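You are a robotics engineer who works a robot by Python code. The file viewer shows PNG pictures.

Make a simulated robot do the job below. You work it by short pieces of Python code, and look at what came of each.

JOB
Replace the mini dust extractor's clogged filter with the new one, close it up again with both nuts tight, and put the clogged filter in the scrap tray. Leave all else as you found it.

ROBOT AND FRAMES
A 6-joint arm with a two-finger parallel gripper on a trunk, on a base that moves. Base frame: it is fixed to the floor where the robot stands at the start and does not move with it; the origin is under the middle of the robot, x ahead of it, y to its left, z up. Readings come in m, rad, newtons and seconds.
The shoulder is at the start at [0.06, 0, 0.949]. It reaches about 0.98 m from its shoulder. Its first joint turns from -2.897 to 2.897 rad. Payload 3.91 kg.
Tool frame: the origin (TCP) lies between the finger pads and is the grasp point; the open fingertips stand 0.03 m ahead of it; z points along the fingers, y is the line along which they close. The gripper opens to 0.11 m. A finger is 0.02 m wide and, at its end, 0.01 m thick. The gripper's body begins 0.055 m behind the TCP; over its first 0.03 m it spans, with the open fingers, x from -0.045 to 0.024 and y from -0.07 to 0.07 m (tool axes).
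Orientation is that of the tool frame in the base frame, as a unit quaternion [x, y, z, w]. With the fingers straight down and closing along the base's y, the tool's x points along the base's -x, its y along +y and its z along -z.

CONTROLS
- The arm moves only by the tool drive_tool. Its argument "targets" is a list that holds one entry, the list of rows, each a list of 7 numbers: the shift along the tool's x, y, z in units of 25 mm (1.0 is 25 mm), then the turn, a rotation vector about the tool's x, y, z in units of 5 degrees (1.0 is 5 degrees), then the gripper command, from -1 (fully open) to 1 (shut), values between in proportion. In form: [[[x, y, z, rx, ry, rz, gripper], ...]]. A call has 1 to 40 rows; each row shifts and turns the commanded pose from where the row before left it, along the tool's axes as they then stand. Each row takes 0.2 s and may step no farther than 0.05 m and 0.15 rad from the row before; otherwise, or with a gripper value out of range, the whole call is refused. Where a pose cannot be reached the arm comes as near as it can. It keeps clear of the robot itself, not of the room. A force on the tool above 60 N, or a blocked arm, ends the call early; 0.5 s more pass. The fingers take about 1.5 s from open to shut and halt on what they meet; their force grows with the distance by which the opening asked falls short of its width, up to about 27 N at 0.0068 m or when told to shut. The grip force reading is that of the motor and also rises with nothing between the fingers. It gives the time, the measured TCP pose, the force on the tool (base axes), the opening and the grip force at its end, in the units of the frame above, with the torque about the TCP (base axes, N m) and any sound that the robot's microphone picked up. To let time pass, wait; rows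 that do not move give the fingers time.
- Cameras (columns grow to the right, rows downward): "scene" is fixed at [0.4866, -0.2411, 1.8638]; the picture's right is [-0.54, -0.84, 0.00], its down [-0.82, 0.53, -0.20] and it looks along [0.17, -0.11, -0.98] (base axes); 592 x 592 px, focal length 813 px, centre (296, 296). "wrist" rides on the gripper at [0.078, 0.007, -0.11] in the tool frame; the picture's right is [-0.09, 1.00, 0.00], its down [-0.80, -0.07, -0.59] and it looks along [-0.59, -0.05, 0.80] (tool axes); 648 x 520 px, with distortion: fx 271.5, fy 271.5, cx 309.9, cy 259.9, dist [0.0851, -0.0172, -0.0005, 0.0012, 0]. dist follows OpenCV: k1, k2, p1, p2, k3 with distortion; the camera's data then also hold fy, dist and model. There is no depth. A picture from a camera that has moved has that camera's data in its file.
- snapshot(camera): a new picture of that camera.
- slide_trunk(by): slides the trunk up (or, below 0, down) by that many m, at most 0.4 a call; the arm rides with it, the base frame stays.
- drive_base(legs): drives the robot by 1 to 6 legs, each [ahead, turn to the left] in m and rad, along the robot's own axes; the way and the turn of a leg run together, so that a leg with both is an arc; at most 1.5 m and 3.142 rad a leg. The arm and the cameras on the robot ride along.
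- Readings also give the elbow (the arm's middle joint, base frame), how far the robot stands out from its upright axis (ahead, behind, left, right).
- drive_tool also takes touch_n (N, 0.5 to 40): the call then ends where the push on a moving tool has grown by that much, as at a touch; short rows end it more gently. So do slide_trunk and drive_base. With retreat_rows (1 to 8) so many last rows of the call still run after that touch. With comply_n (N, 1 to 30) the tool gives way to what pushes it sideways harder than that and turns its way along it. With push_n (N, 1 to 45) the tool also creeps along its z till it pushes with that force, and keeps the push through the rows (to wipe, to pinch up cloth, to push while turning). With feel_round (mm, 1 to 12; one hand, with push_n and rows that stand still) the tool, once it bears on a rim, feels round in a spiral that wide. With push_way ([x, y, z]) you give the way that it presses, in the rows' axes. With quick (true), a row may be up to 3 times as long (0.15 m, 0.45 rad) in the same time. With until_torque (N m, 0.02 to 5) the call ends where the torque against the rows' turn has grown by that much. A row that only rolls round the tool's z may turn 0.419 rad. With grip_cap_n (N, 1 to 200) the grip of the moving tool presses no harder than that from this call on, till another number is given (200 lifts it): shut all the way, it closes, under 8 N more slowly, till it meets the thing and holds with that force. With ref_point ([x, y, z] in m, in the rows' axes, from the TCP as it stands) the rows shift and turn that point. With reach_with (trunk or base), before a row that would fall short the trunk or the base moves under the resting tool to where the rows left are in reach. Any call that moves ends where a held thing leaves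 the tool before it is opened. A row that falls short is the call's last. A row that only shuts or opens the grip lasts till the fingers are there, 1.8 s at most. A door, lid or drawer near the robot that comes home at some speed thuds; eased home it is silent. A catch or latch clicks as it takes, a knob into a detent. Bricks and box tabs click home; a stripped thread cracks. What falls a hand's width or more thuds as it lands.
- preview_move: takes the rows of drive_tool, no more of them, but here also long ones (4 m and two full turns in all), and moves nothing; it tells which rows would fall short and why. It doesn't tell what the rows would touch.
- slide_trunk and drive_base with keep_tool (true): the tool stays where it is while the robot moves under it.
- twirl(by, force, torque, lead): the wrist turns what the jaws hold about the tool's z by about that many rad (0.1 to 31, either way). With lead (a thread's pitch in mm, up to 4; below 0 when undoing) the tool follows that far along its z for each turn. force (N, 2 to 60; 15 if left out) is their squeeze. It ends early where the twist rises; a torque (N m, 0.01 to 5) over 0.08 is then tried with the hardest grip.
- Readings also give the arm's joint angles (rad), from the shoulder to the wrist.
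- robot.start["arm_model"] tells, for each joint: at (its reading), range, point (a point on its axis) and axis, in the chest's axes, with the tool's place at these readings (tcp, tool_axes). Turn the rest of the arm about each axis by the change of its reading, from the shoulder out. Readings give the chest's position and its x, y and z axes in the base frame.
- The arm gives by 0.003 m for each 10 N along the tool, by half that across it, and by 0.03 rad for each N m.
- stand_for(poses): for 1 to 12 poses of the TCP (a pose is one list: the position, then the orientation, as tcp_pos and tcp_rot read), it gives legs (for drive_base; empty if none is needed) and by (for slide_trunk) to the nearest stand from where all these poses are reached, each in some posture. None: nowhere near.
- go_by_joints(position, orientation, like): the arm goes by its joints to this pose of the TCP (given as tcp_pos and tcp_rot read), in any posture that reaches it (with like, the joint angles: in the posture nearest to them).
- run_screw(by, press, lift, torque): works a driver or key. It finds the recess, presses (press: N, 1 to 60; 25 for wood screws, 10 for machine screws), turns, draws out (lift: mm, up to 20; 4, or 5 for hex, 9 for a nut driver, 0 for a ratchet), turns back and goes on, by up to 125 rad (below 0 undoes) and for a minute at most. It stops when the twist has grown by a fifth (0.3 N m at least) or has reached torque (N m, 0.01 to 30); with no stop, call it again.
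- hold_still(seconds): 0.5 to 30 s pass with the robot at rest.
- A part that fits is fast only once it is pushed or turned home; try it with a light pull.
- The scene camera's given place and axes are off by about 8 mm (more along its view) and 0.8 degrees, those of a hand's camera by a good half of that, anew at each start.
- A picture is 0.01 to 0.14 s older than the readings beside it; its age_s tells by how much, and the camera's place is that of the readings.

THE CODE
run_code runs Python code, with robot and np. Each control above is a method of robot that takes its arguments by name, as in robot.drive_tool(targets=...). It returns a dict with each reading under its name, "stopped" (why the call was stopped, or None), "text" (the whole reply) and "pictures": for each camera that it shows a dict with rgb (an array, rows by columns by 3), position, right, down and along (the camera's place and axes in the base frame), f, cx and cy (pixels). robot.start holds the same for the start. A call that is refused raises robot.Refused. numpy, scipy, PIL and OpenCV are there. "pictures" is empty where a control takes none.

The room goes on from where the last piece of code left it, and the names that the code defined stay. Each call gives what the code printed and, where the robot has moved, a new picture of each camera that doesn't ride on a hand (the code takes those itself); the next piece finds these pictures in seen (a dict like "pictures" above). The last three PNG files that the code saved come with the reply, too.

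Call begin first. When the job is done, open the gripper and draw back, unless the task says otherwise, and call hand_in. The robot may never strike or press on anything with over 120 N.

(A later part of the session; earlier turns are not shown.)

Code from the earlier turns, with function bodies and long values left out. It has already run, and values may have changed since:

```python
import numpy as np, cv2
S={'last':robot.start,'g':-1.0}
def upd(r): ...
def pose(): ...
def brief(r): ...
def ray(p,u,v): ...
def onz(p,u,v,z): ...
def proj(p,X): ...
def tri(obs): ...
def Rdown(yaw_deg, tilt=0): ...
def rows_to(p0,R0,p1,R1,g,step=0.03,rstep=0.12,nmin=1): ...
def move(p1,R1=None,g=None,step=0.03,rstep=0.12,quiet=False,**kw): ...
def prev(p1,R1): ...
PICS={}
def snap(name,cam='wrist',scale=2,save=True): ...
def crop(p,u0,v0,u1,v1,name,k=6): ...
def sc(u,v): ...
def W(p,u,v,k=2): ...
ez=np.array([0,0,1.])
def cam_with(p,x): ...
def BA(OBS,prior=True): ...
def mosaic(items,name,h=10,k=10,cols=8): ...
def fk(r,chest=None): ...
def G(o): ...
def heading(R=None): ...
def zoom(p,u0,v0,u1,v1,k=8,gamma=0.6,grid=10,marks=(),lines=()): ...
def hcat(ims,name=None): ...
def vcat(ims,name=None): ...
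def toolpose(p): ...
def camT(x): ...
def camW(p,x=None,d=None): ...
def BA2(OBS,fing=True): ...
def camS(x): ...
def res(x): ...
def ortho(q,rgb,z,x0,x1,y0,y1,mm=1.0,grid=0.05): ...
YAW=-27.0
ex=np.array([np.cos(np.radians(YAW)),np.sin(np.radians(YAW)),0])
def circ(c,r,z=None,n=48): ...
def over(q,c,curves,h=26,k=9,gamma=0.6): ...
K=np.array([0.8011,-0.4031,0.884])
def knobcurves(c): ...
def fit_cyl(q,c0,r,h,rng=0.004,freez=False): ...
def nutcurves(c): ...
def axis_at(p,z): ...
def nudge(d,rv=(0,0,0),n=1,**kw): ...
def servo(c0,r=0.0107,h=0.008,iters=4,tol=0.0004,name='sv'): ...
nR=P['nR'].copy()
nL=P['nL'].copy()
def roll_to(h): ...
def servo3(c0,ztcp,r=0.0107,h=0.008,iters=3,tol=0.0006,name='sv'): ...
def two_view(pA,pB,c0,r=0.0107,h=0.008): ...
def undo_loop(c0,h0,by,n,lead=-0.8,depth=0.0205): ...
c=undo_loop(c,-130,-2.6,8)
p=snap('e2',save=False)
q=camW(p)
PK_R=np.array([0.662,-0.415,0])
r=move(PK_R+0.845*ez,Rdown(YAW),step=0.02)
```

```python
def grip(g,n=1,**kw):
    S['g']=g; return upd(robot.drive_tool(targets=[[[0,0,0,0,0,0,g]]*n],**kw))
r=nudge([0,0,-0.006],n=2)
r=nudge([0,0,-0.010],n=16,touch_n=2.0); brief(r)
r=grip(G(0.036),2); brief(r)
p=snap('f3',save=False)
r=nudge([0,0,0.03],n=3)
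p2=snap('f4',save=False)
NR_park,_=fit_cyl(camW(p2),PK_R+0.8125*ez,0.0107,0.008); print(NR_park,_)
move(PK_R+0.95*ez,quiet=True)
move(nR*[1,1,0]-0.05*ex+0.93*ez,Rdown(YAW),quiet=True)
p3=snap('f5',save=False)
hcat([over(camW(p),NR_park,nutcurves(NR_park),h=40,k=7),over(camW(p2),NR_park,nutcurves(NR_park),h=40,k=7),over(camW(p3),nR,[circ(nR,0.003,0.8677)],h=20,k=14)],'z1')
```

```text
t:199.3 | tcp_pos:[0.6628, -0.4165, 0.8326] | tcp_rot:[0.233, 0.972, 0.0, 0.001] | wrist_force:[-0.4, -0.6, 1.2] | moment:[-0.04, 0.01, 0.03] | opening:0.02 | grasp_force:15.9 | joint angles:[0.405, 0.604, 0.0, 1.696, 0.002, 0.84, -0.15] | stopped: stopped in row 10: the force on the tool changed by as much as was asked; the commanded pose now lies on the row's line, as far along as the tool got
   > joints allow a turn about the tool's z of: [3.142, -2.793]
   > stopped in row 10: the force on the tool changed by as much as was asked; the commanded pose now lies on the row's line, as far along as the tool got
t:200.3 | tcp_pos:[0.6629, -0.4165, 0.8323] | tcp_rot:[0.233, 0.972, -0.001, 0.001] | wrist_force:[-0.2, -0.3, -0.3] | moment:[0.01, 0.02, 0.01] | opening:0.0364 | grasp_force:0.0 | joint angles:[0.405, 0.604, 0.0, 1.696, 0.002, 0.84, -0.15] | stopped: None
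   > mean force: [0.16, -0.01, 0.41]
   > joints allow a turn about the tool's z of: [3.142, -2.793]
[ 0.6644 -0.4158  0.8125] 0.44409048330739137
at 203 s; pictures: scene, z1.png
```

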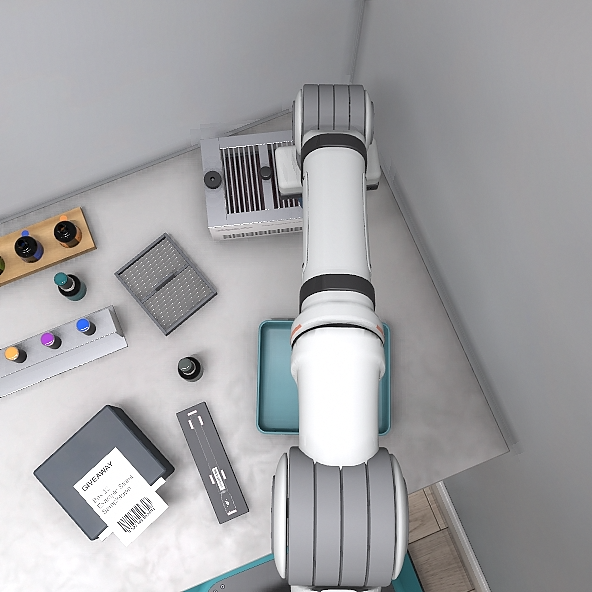

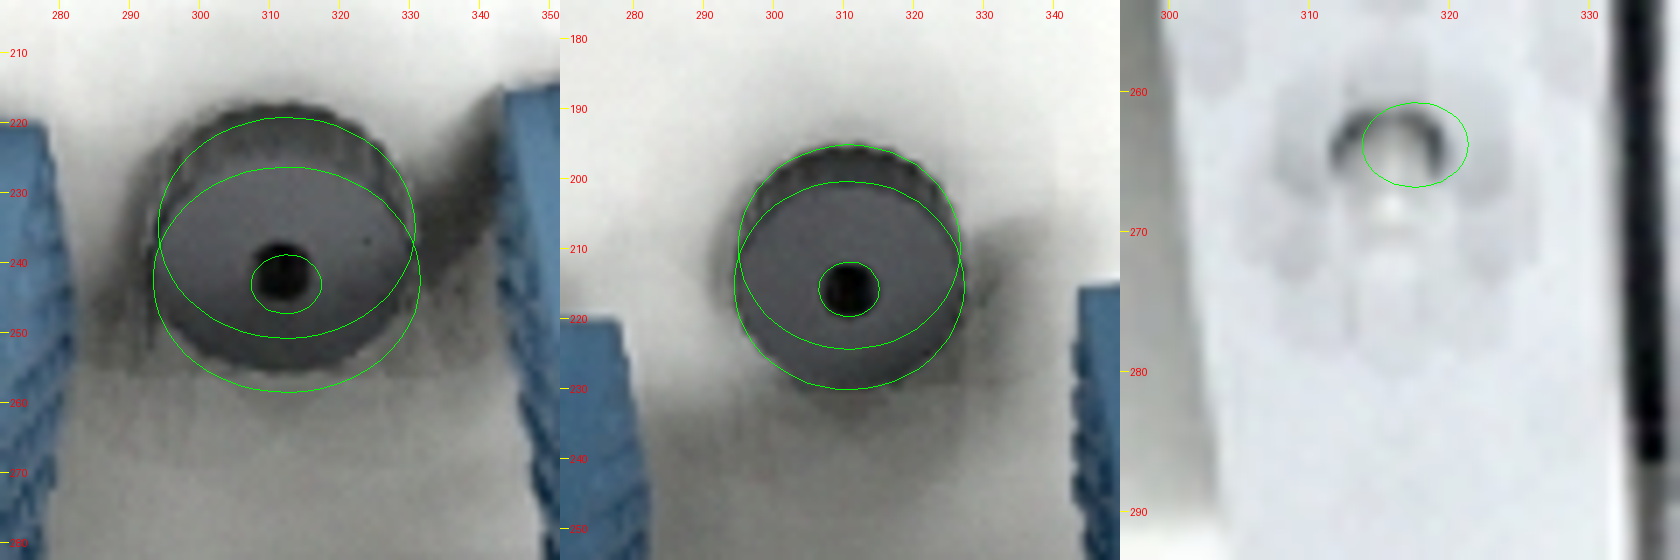

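```python
move([0.80,-0.36,0.95],Rdown(-87),g=G(0.036),quiet=True)
move([nL[0],nL[1],0.925],Rdown(-87),step=0.015)
c,p,q=servo3(nL,0.915)
r=nudge([0,0,-0.0135],n=6,touch_n=3); brief(r)
c,p,q=servo3(nL,0.9005)
r=upd(robot.twirl(by=-0.6,force=25,torque=0.6,lead=-0.8)); brief(r); print('heading',heading())
p=snap('e1')
```

```text
t:206.9 | tcp_pos:[0.8318, -0.343, 0.9252] | tcp_rot:[0.688, 0.726, 0.0, 0.002] | wrist_force:[0.6, 0.0, -1.1] | moment:[0.01, 0.01, 0.02] | opening:0.0364 | grasp_force:0.1 | joint angles:[0.168, 0.778, 0.0, 1.1, -0.002, 1.258, 1.136] | stopped: None
   > joints allow a turn about the tool's z of: [1.745, -4.014]
  seen [ 0.832  -0.3435  0.88  ] score 0.40 err mm [ -0.1  -0.8 -10. ]
  seen [ 0.8317 -0.3432  0.88  ] score 0.37 err mm [-0.7 -0.7 -1.2]
  seen [ 0.8321 -0.3445  0.88  ] score 0.36 err mm [-0.3 -0.3 -1.4]
  seen [ 0.8328 -0.3432  0.88  ] score 0.36 err mm [-0.3  0.   0.2]
t:209.9 | tcp_pos:[0.8313, -0.3434, 0.9006] | tcp_rot:[0.688, 0.726, 0.0, 0.002] | wrist_force:[-0.5, 1.1, 0.3] | moment:[0.01, -0.01, 0.01] | opening:0.0364 | grasp_force:0.2 | joint angles:[0.168, 0.796, 0.0, 1.136, -0.002, 1.204, 1.134] | stopped: None
   > joints allow a turn about the tool's z of: [1.745, -4.014]
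  seen [ 0.832  -0.3437  0.88  ] score 0.33 err mm [ 0.3 -0.8 -0.9]
  seen [ 0.8319 -0.344   0.88  ] score 0.33 err mm [0.5 0.2 0.3]
t:215.5 | tcp_pos:[0.834, -0.3441, 0.9012] | tcp_rot:[0.442, 0.897, 0.001, 0.002] | wrist_force:[-0.1, 0.3, -0.3] | moment:[0.0, -0.05, 0.0] | opening:0.0316 | grasp_force:0.0 | joint angles:[0.169, 0.801, 0.0, 1.129, 0.0, 1.208, 0.529] | stopped: None
   > mean force: [-0.1, 0.19, 0.24]
   > fingers rolled: -0.593
   > strokes: 1
heading -52.464155807233055
at 216 s; pictures: scene, e1.png
```

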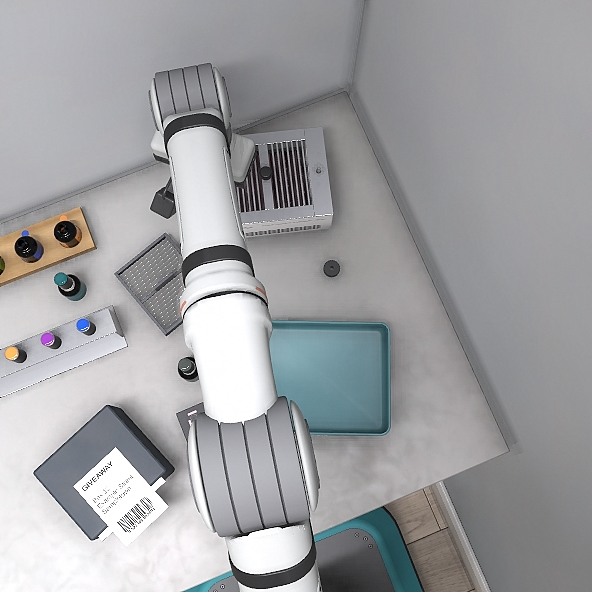

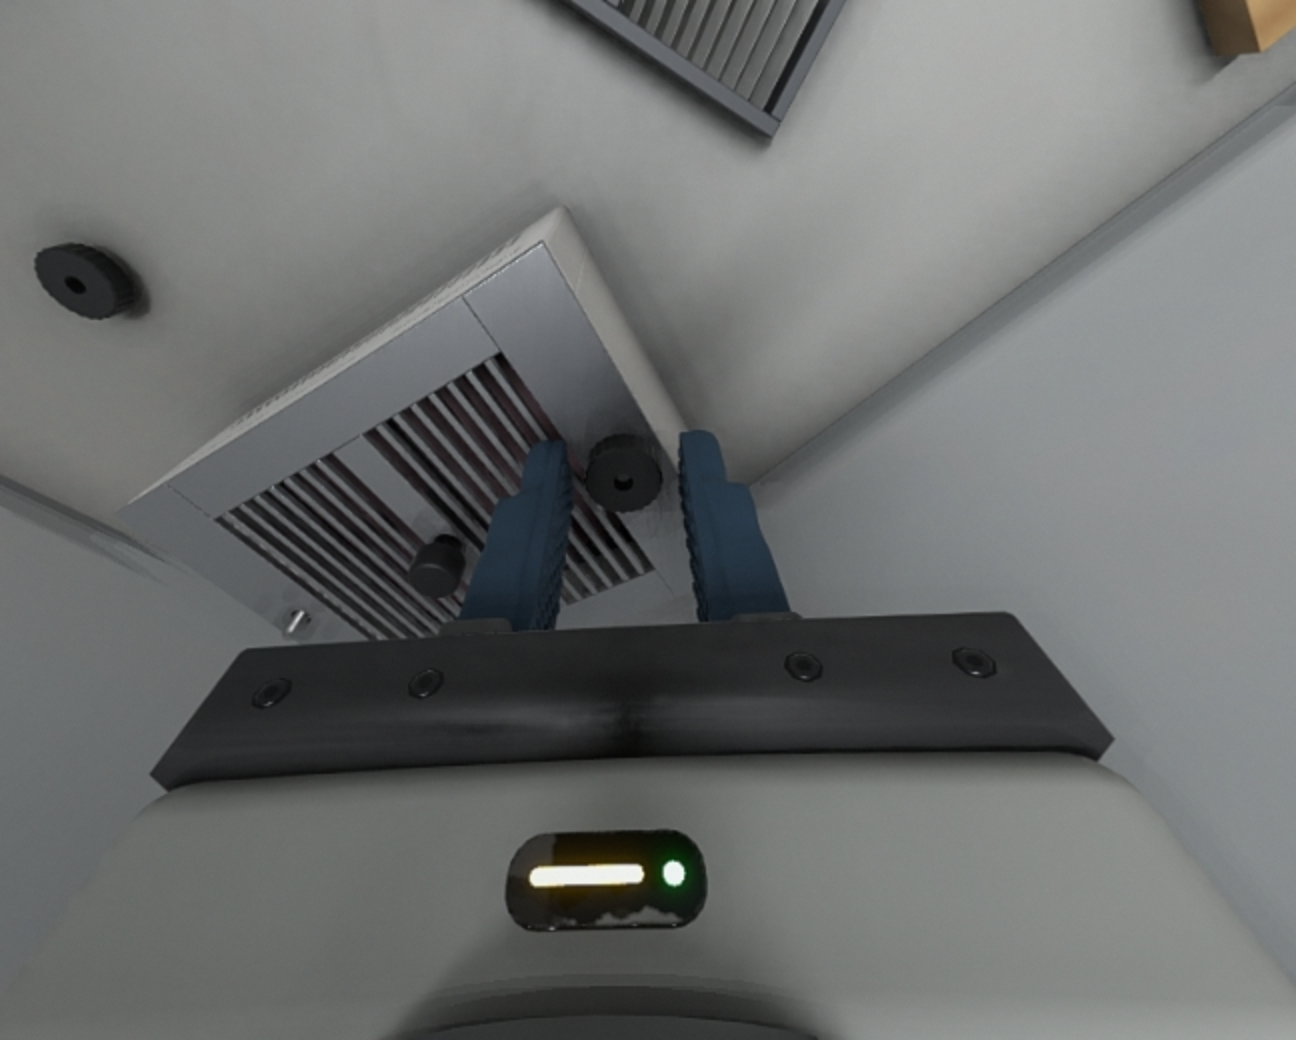

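```python
S['g']=G(0.034); roll_to(-87)
r=upd(robot.twirl(by=-2.6,force=20,torque=0.6,lead=-0.8)); brief(r); print('heading',heading())
if not r['stopped']:
    c=undo_loop(nL+[0.0003,-0.0008,0.0005],-87,-2.6,10,lead=-1.0)
p=snap('e2',save=False); q=camW(p)
over(q,c,nutcurves(c),h=60,k=8).save('z1.png')
```

```text
t:226.3 | tcp_pos:[0.8327, -0.3425, 0.9005] | tcp_rot:[-0.518, 0.855, 0.0, 0.0] | wrist_force:[-0.6, -0.6, -0.3] | moment:[0.0, 0.03, -0.02] | opening:0.0328 | grasp_force:0.2 | joint angles:[0.168, 0.801, 0.0, 1.129, 0.002, 1.211, -1.475] | stopped: None
   > mean force: [0.07, 0.0, 0.16]
   > fingers rolled: -2.601
   > strokes: 2
heading 62.4189818255531
0 nut [ 0.8326 -0.3434  0.8808] err [ 0.  -0.3  0.9] | tcp [0.8316, -0.3426, 0.9005] open 0.032 rolled -2.601 strokes 2 None []
1 nut [ 0.8313 -0.3426  0.8809] err [-0.2  0.1  0.4] | tcp [0.8338, -0.3426, 0.903] open 0.0339 rolled -2.601 strokes 2 None []
2 nut [ 0.8326 -0.3429  0.8811] err [ 0.   0.6 -0.3] | tcp [0.8334, -0.3417, 0.902] open 0.0331 rolled -2.601 strokes 2 None []
3 nut [ 0.8325 -0.3424  0.8824] err [-0.4 -0.2  0.2] | tcp [0.8315, -0.3424, 0.9027] open 0.032 rolled -2.601 strokes 2 None []
4 nut [ 0.8314 -0.3431  0.8826] err [-0.2 -0.6  0.9] | tcp [0.8316, -0.3423, 0.9022] open 0.034 rolled -2.601 strokes 2 None []
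5 nut [ 0.8319 -0.3429  0.8822] err [ 0.1 -0.1  0.2] | tcp [0.8318, -0.3418, 0.9032] open 0.0342 rolled -2.601 strokes 2 None []
6 nut [ 0.832  -0.3423  0.8835] err [-0.2 -0.8  0. ] | tcp [0.8317, -0.3426, 0.909] open 0.0201 rolled -2.601 strokes 2 it has come off its thread and is still held []
t: 309.6
tcp_pos: [0.8317, -0.3426, 0.909]
tcp_rot: [-0.514, 0.858, -0.001, 0.0]
wrist_force: [0.1, 0.1, 0.1]
moment: [-0.01, -0.03, 0.0]
opening: 0.0201
grasp_force: 14.6
joint angles: [0.168, 0.791, 0.0, 1.124, -0.002, 1.225, -1.463]
elbow: [0.4969, -0.2078, 1.2043]
trunk travel left (down, up): [-0.374, 0.236]
robot x, y, heading: [0.1486, -0.0782, -0.214]
stands out: [0.783, 0.26, 0.263, 0.263]
chest position: [0.15, -0.0776, 0.9477]
chest axes: [[0.9767, -0.2144, -0.0002], [0.2144, 0.9767, 0.0], [0.0002, 0.0, 1.0]]
fingers rolled: -2.601
strokes: 2
stopped: it has come off its thread and is still held
at 310 s; pictures: scene, z1.png
```

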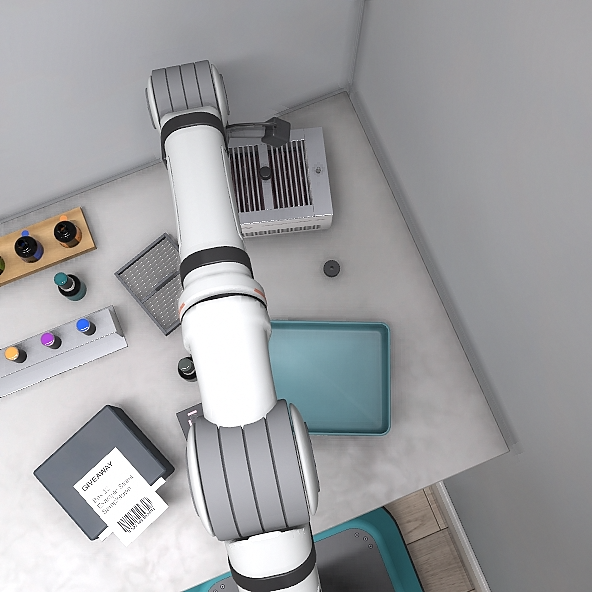

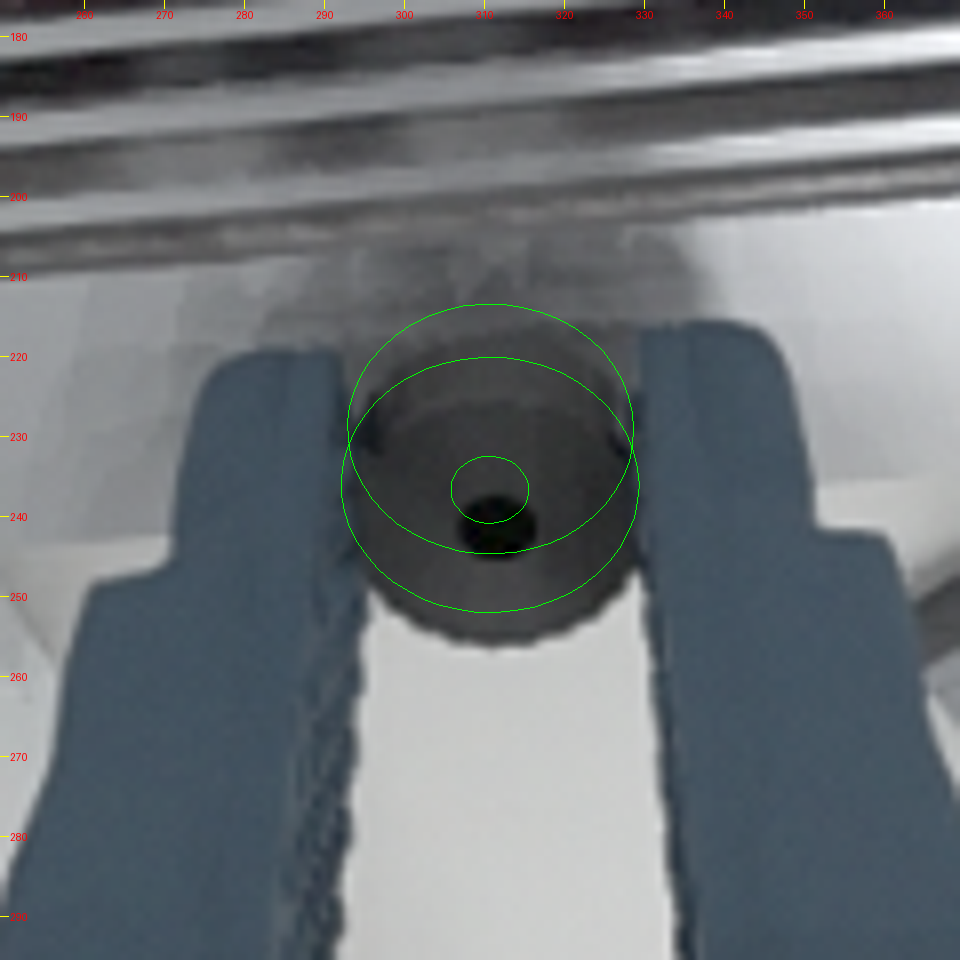

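```python
S['g']=1.0
r=nudge([0,0,0.02],n=8,grip_cap_n=15,touch_n=6); brief(r)
assert not r['stopped']
r=move([0.81,-0.34,0.95],Rdown(YAW),quiet=True)
PK_L=np.array([0.693,-0.352,0])
r=move(PK_L+0.95*ez,Rdown(YAW),quiet=True)
r=move(PK_L+0.845*ez,Rdown(YAW),step=0.02)
r=nudge([0,0,-0.006],n=2)
r=nudge([0,0,-0.010],n=16,touch_n=2.0); brief(r)
assert r['stopped']
r=grip(G(0.036),2); brief(r)
r=nudge([0,0,0.03],n=3)
p2=snap('g1')
NL_park,_=fit_cyl(camW(p2),PK_L+0.8125*ez,0.0107,0.008); print(NL_park,_)
move(PK_L+0.95*ez,quiet=True)
move(K*[1,1,0]+0.935*ez,Rdown(YAW),quiet=True)
p3=snap('g2')
```

```text
t:311.5 | tcp_pos:[0.8319, -0.343, 0.929] | tcp_rot:[-0.514, 0.858, -0.001, 0.0] | wrist_force:[-0.3, -0.1, 0.1] | moment:[-0.03, 0.02, 0.0] | opening:0.0201 | grasp_force:15.0 | joint angles:[0.168, 0.778, 0.0, 1.089, -0.002, 1.272, -1.464] | stopped: None
   > joints allow a turn about the tool's z of: [4.363, -1.396]
t:317.4 | tcp_pos:[0.6902, -0.3515, 0.8446] | tcp_rot:[0.231, 0.973, -0.002, -0.003] | wrist_force:[-0.2, 0.7, -0.3] | moment:[0.02, 0.0, 0.01] | opening:0.0201 | grasp_force:14.7 | joint angles:[0.279, 0.569, 0.0, 1.724, -0.007, 0.852, -0.023] | stopped: None
   > joints allow a turn about the tool's z of: [2.967, -2.967]
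t:321.6 | tcp_pos:[0.6904, -0.3525, 0.8314] | tcp_rot:[0.231, 0.973, -0.002, -0.003] | wrist_force:[-0.2, 0.2, 0.9] | moment:[0.01, 0.0, 0.0] | opening:0.0201 | grasp_force:15.0 | joint angles:[0.279, 0.588, 0.0, 1.73, -0.007, 0.827, -0.021] | stopped: stopped in row 14: the force on the tool changed by as much as was asked; the commanded pose now lies on the row's line, as far along as the tool got
   > joints allow a turn about the tool's z of: [2.967, -2.967]
   > stopped in row 14: the force on the tool changed by as much as was asked; the commanded pose now lies on the row's line, as far along as the tool got
t:322.4 | tcp_pos:[0.6905, -0.3525, 0.8311] | tcp_rot:[0.231, 0.973, -0.002, -0.003] | wrist_force:[-0.5, -0.3, 1.4] | moment:[0.0, 0.01, -0.01] | opening:0.0361 | grasp_force:0.0 | joint angles:[0.279, 0.588, 0.0, 1.73, -0.007, 0.827, -0.021] | stopped: None
   > mean force: [-0.11, -0.01, 0.21]
   > joints allow a turn about the tool's z of: [2.967, -2.967]
[ 0.6918 -0.353   0.8125] 0.4741354628024681
at 326 s; pictures: scene, g1.png, g2.png
```

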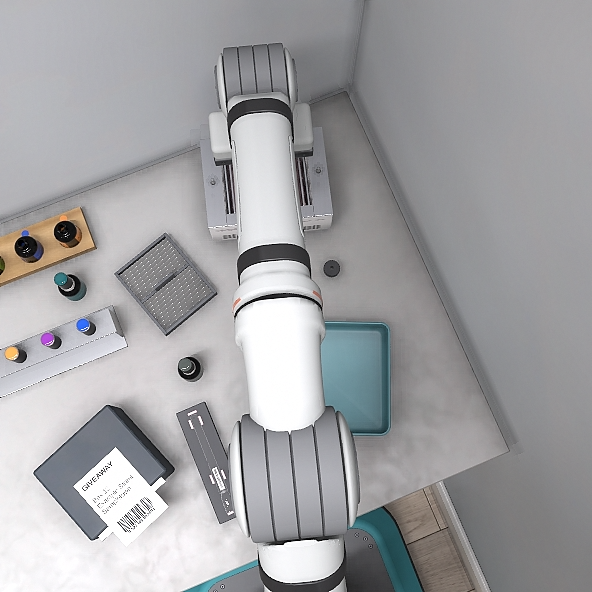

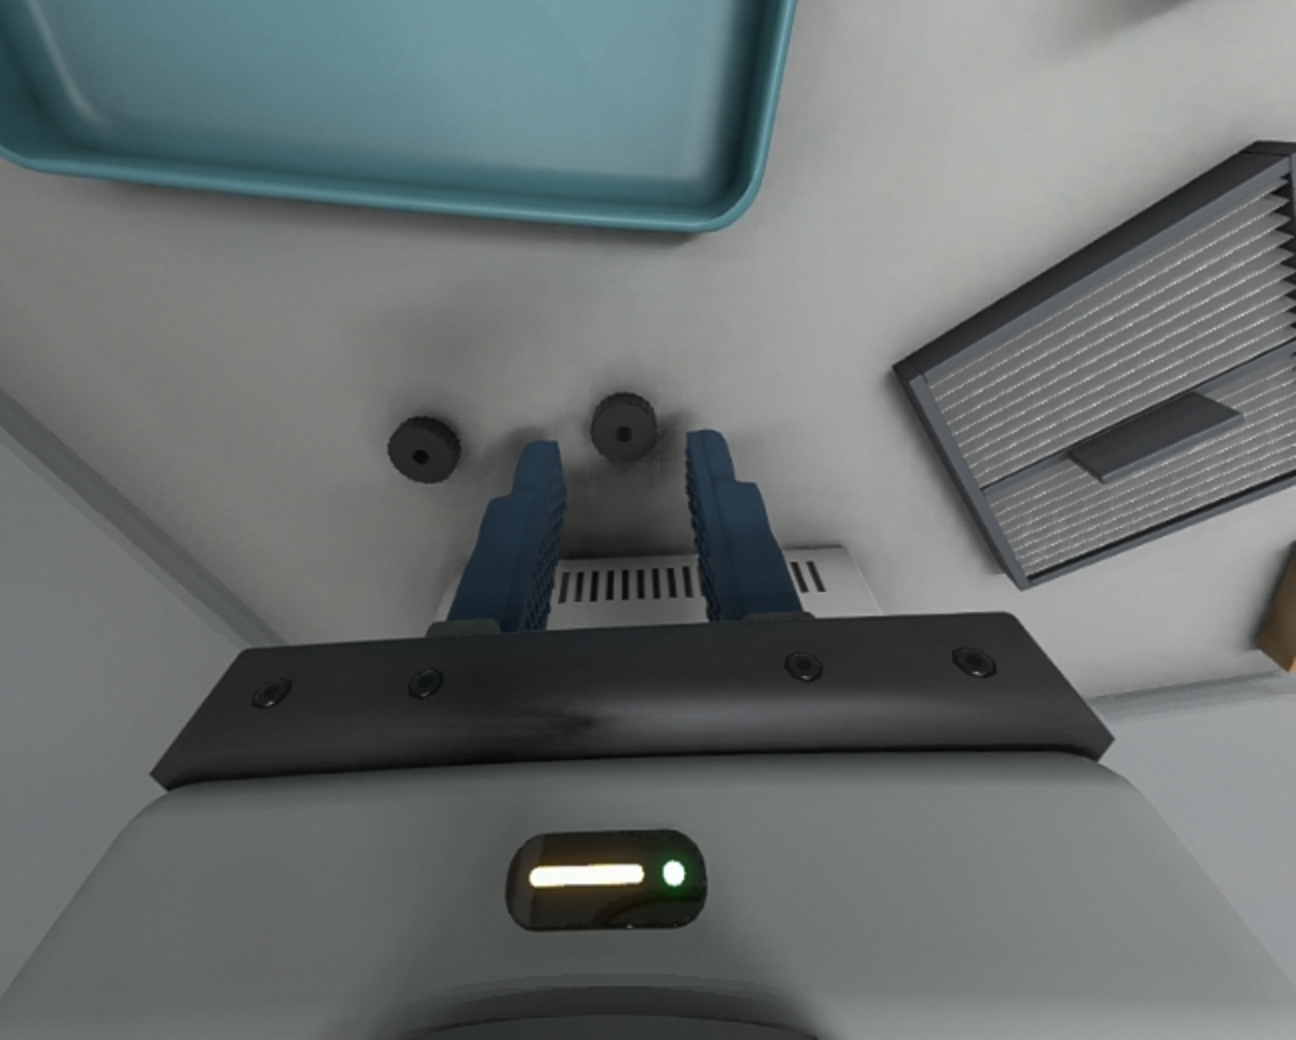

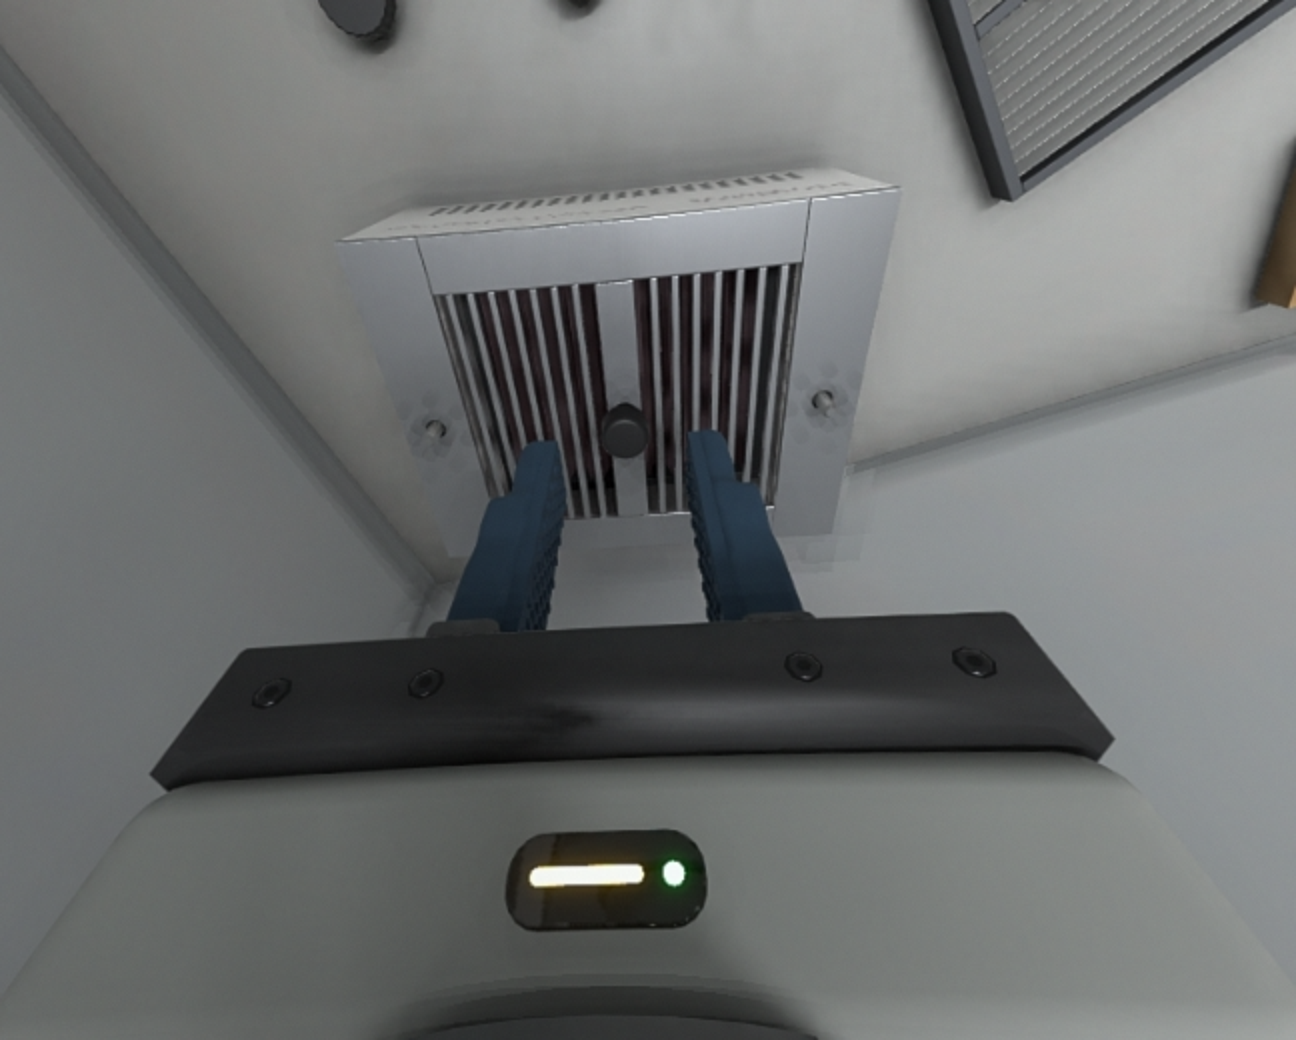

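```python
move(K*[1,1,0]+0.918*ez,Rdown(YAW),quiet=True,step=0.01)
c,p,q=servo3(K,0.916,r=0.0076,h=0.010)
r=nudge([0,0,-0.0145],n=6,touch_n=3); brief(r)
c,p,q=servo3(K,0.9005,r=0.0076,h=0.010,tol=0.0005,iters=4)
snap('L_open',save=False)
r=grip(1.0,1,grip_cap_n=200); r=grip(1.0,3); brief(r)
snap('L0')
r=nudge([0,0,0.006],n=6,touch_n=8); brief(r)
snap('L6',save=False)
if not r['stopped']:
    r=nudge([0,0,0.007],n=5,touch_n=8); brief(r)
    snap('L13')
```

```text
seen [ 0.8004 -0.4046  0.884 ] score 0.26 err mm [-0.  -1.  -1.3]
  seen [ 0.8002 -0.4049  0.884 ] score 0.26 err mm [-1.3 -0.1 -0.2]
  seen [ 0.8016 -0.4037  0.884 ] score 0.26 err mm [ 1.2  1.8 -0.2]
  seen [ 0.8003 -0.4047  0.884 ] score 0.24 err mm [-1.  -0.9  0.6]
t:329.6 | tcp_pos:[0.8012, -0.4026, 0.9016] | tcp_rot:[0.235, 0.972, -0.002, 0.003] | wrist_force:[-0.3, 0.2, -0.2] | moment:[0.0, 0.02, -0.02] | opening:0.0361 | grasp_force:0.1 | joint angles:[0.269, 0.789, 0.0, 1.148, 0.002, 1.199, -0.009] | stopped: None
   > joints allow a turn about the tool's z of: [2.967, -2.967]
  seen [ 0.8019 -0.4038  0.884 ] score 0.29 err mm [-0.1 -0.8 -1. ]
  seen [ 0.8016 -0.4041  0.884 ] score 0.24 err mm [-0.   1.  -0.5]
  seen [ 0.801  -0.4035  0.884 ] score 0.28 err mm [-0.3 -0.8  0.4]
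  seen [ 0.8014 -0.4041  0.884 ] score 0.27 err mm [-0.2  0.2  0.2]
t:332.6 | tcp_pos:[0.8017, -0.4049, 0.9011] | tcp_rot:[0.235, 0.972, -0.002, 0.003] | wrist_force:[-0.5, 0.5, 0.5] | moment:[0.09, -0.07, 0.04] | opening:0.0149 | grasp_force:26.9 | joint angles:[0.271, 0.792, 0.0, 1.147, 0.002, 1.199, -0.01] | stopped: None
   > mean force: [-0.29, 0.15, 0.27]
   > joints allow a turn about the tool's z of: [2.967, -2.967]
t:334.2 | tcp_pos:[0.8019, -0.4032, 0.9062] | tcp_rot:[0.235, 0.972, -0.002, 0.003] | wrist_force:[-0.2, -1.0, -0.6] | moment:[0.01, -0.01, 0.05] | opening:0.0149 | grasp_force:26.7 | joint angles:[0.269, 0.787, 0.0, 1.14, 0.002, 1.21, -0.01] | stopped: None
   > joints allow a turn about the tool's z of: [2.967, -2.967]
t:335.6 | tcp_pos:[0.8007, -0.4035, 0.9139] | tcp_rot:[0.235, 0.972, -0.002, 0.003] | wrist_force:[0.9, -0.6, -1.4] | moment:[0.0, 0.0, 0.0] | opening:0.0149 | grasp_force:27.0 | joint angles:[0.271, 0.78, 0.0, 1.133, 0.002, 1.223, -0.01] | stopped: None
   > joints allow a turn about the tool's z of: [2.967, -2.967]
at 336 s; pictures: scene, L0.png, L13.png
```

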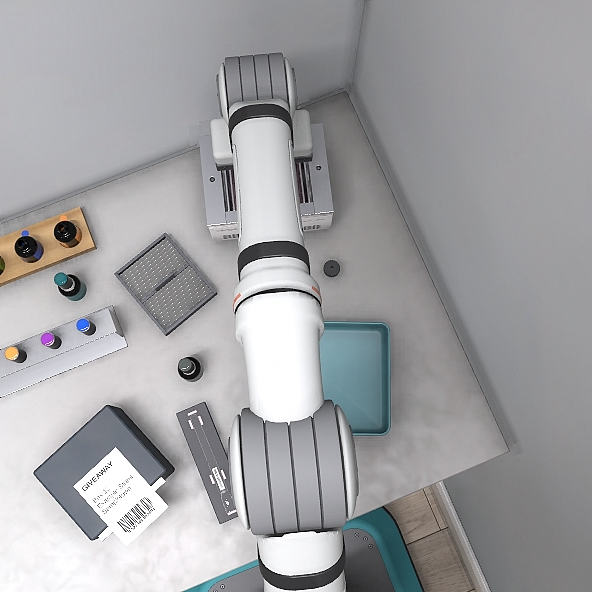

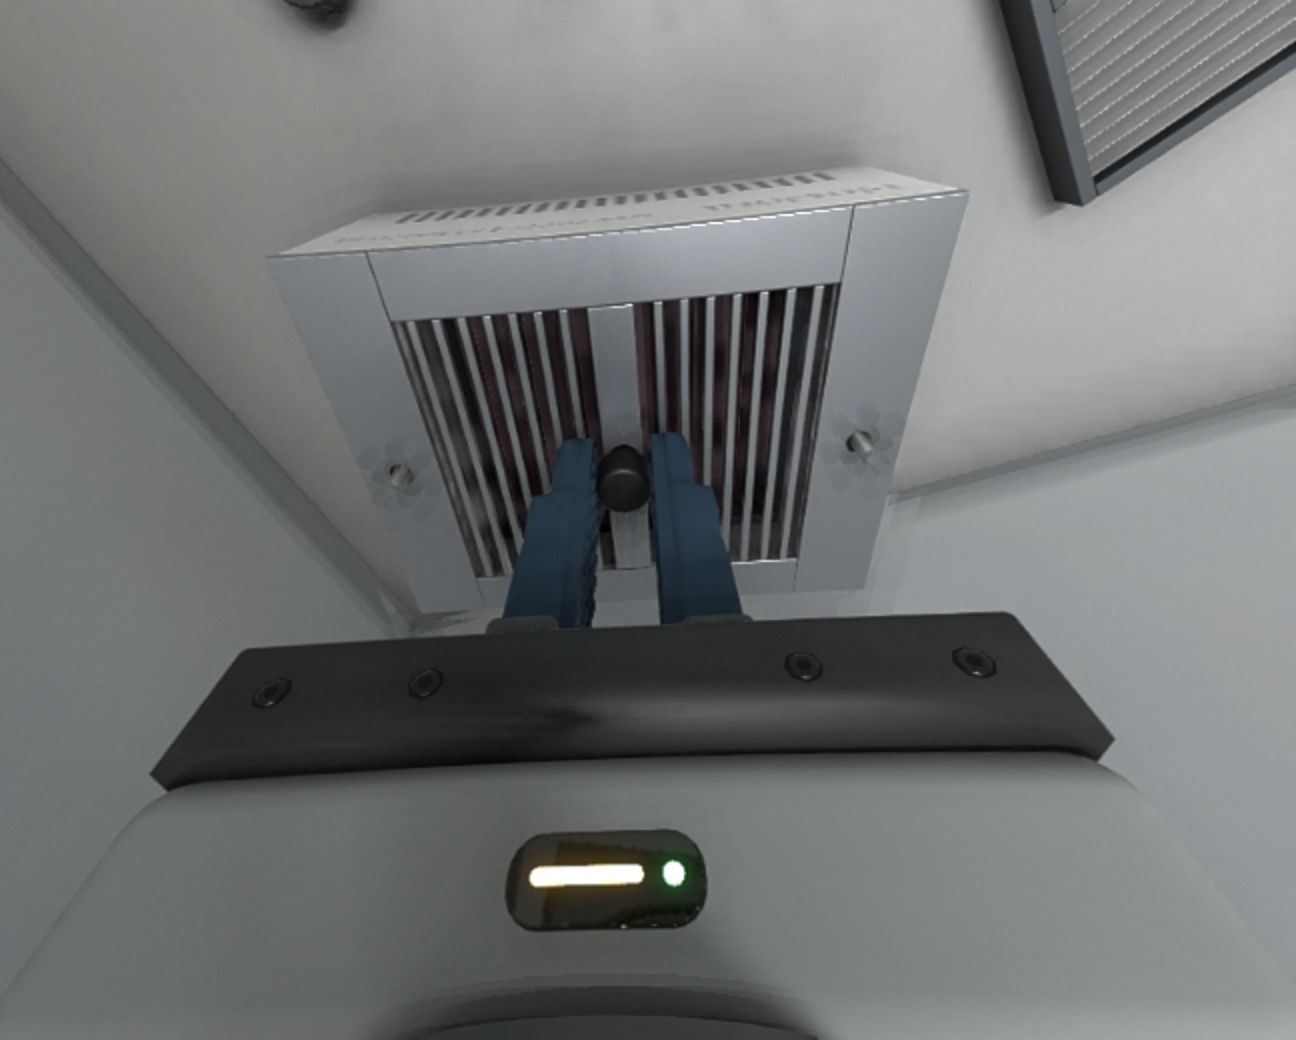

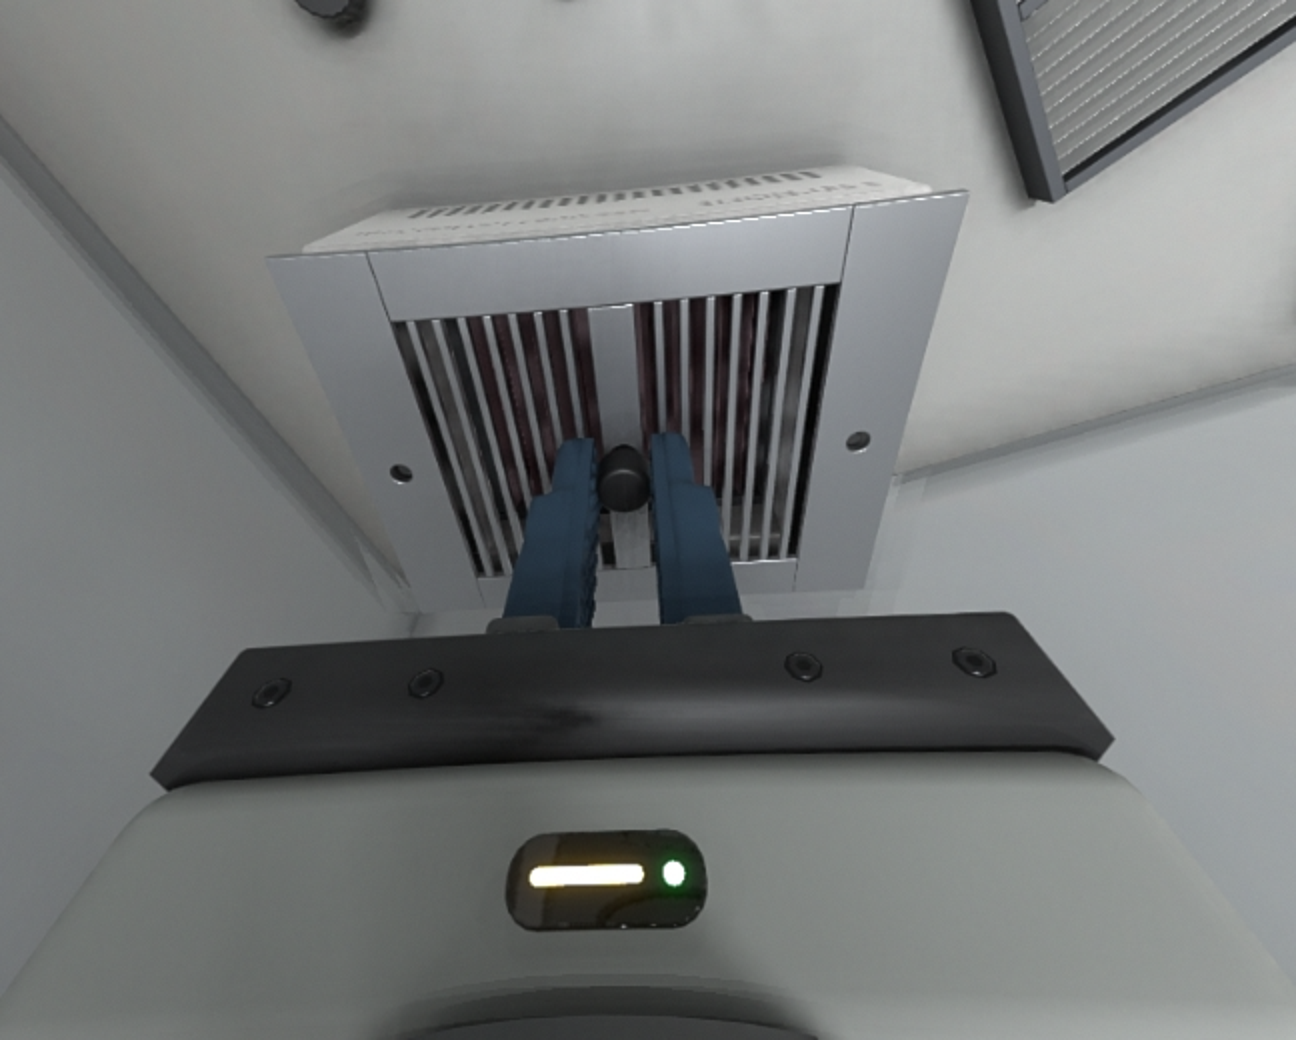

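```python
r=nudge([0,0,0.017],n=3); snap('L30',save=False)
r=move([0.75,-0.378,1.0],Rdown(YAW),step=0.02,quiet=True); snap('L100')
LID_P=np.array([0.56,0.135,0])
r=move(LID_P+1.0*ez,Rdown(-5),step=0.025)
r=move(LID_P+0.93*ez,Rdown(-5),step=0.02)
snap('h1')
```

```text
t:342.7 | tcp_pos:[0.5605, 0.1369, 1.0018] | tcp_rot:[0.047, 0.999, 0.0, 0.001] | wrist_force:[-0.1, 0.1, -0.9] | moment:[0.04, -0.04, 0.04] | opening:0.0149 | grasp_force:26.7 | joint angles:[-0.791, 0.089, 0.0, 1.958, -0.002, 1.091, 0.668] | stopped: None
   > joints allow a turn about the tool's z of: [2.269, -3.665]
t:343.9 | tcp_pos:[0.5593, 0.1338, 0.9295] | tcp_rot:[0.043, 0.999, 0.0, 0.001] | wrist_force:[1.0, 0.2, -0.3] | moment:[-0.02, -0.04, 0.01] | opening:0.0149 | grasp_force:27.0 | joint angles:[-0.785, 0.169, 0.0, 2.077, -0.002, 0.894, 0.654] | stopped: None
   > joints allow a turn about the tool's z of: [2.269, -3.665]
at 344 s; pictures: scene, L100.png, h1.png
```

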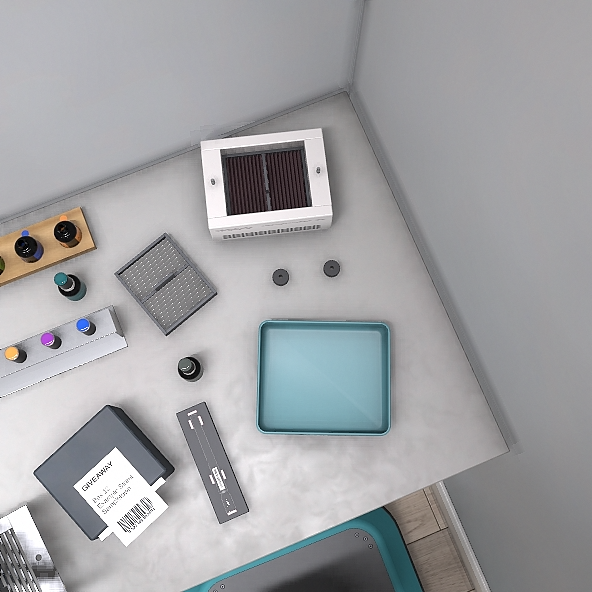

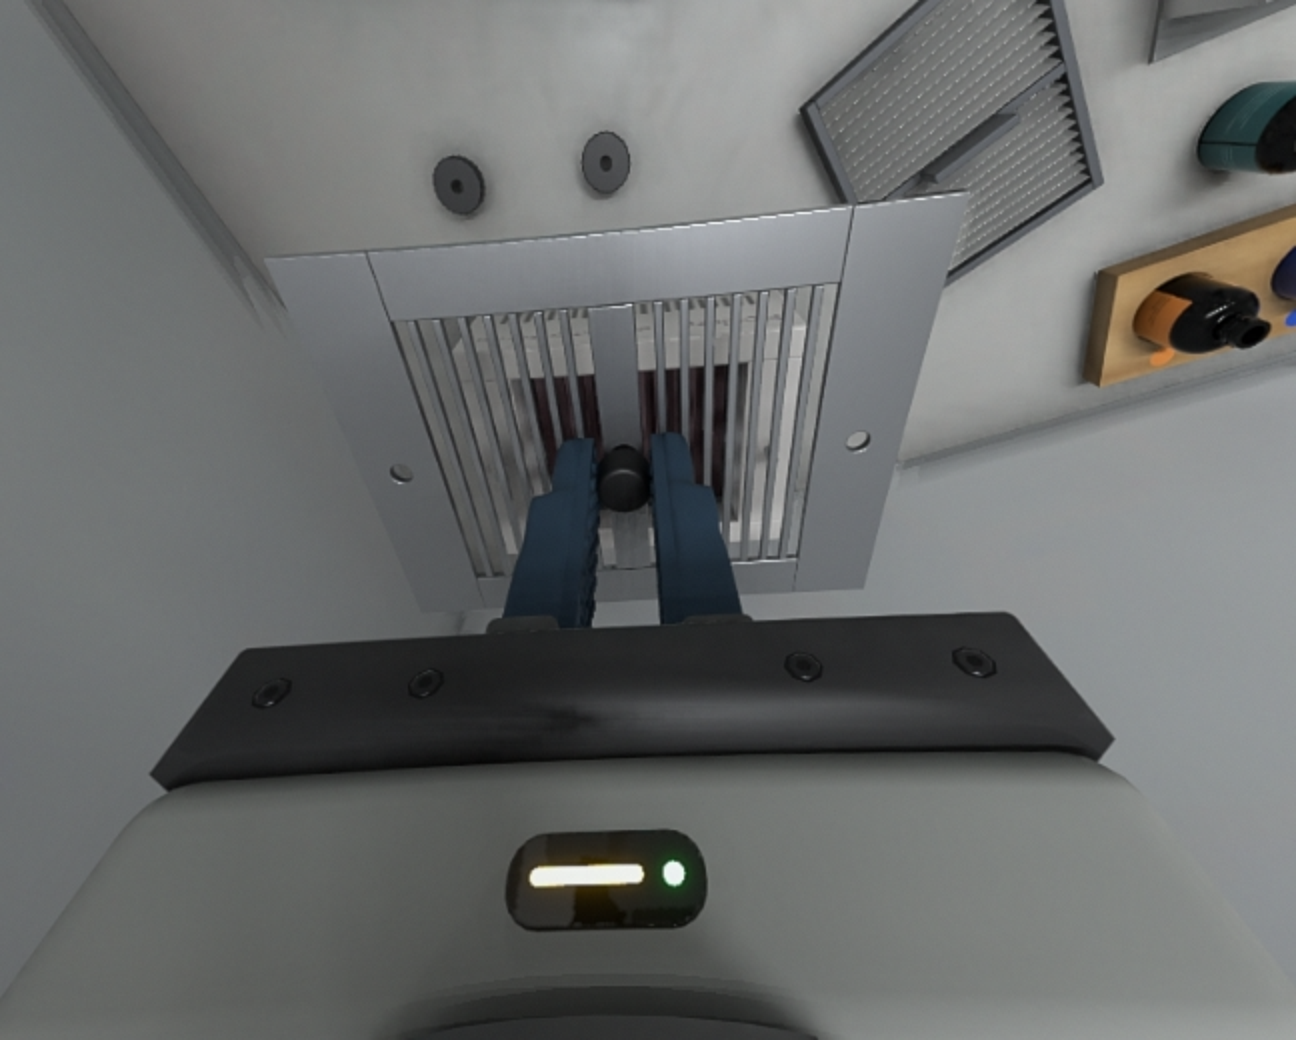

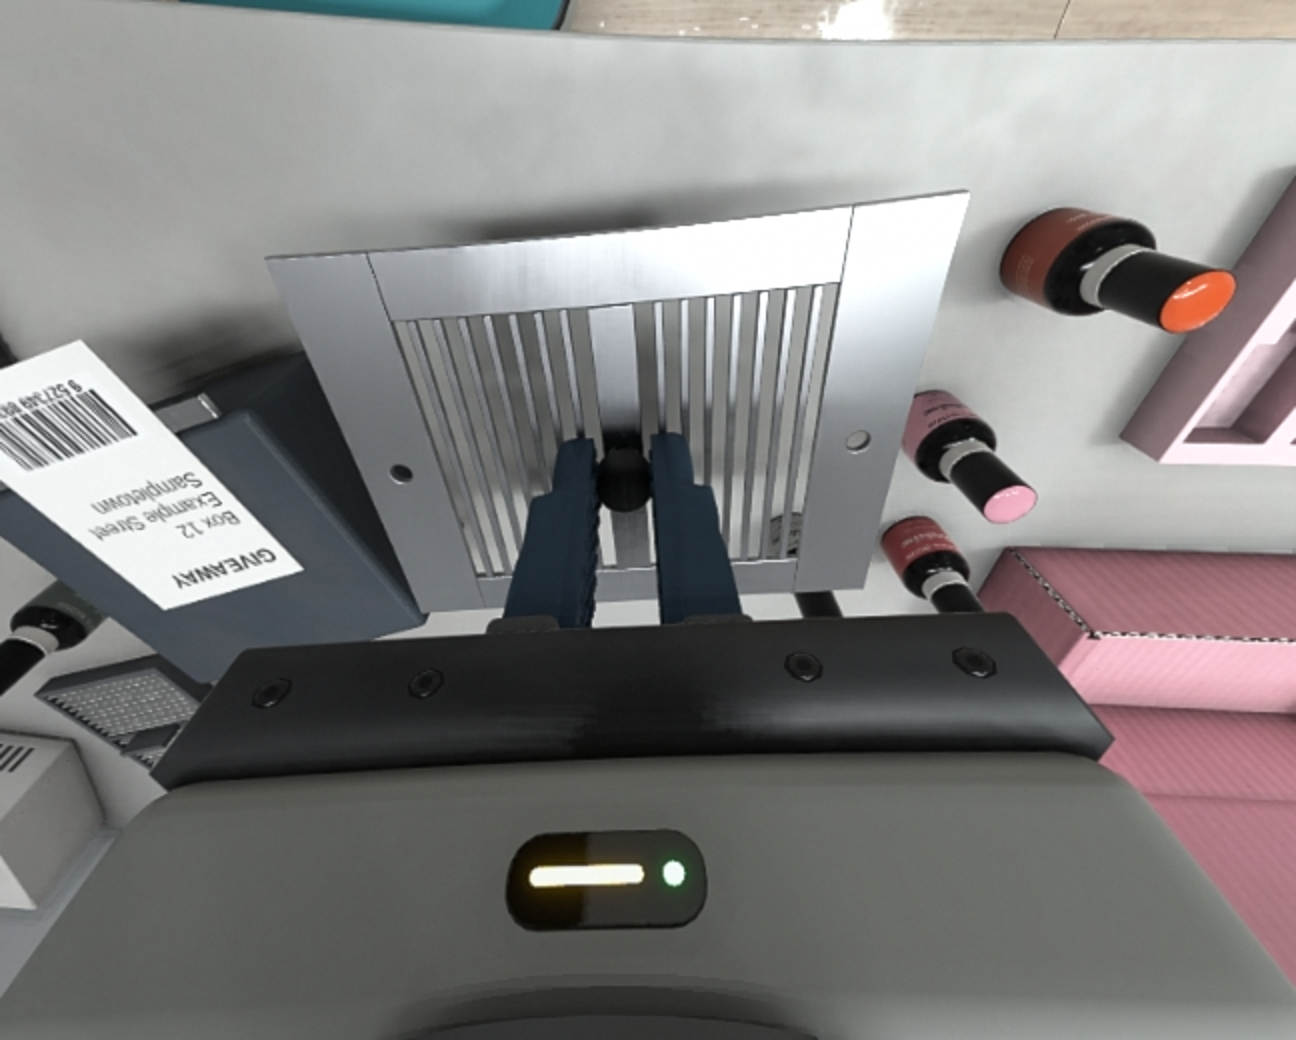

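```python
q=camW(PICS['h1']); print('box',onz(*W(q,303,352),0.80),onz(*W(q,425,617),0.866),onz(*W(q,240,410),0.866))
LID_P=np.array([0.557,0.142,0])
r=move(LID_P+0.90*ez,Rdown(-5),step=0.02,quiet=True)
r=move(LID_P+0.845*ez,Rdown(-5),step=0.005,touch_n=3)
if not r['stopped']:
    r=nudge([0,0,-0.016],n=22,touch_n=2.0); brief(r)
snap('h2')
```

```text
box [ 0.5407 -0.004   0.8   ] [0.6435 0.0303 0.866 ] [0.5388 0.0078 0.866 ]
t:347.7 | tcp_pos:[0.5574, 0.1429, 0.8471] | tcp_rot:[0.042, 0.999, 0.0, -0.002] | wrist_force:[-1.4, -0.1, -1.2] | moment:[-0.01, -0.02, -0.03] | opening:0.0149 | grasp_force:26.3 | joint angles:[-0.803, 0.314, 0.0, 2.152, 0.005, 0.679, 0.668] | stopped: None
   > joints allow a turn about the tool's z of: [2.269, -3.665]
t:352.1 | tcp_pos:[0.5566, 0.1425, 0.8338] | tcp_rot:[0.042, 0.999, 0.0, -0.002] | wrist_force:[-0.3, -0.7, 0.6] | moment:[-0.1, -0.03, -0.05] | opening:0.0149 | grasp_force:26.7 | joint angles:[-0.805, 0.34, 0.0, 2.162, 0.005, 0.644, 0.67] | stopped: stopped in row 20: the force on the tool changed by as much as was asked; the commanded pose now lies on the row's line, as far along as the tool got
   > joints allow a turn about the tool's z of: [2.269, -3.665]
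   > stopped in row 20: the force on the tool changed by as much as was asked; the commanded pose now lies on the row's line, as far along as the tool got
at 352 s; pictures: scene, h2.png
```

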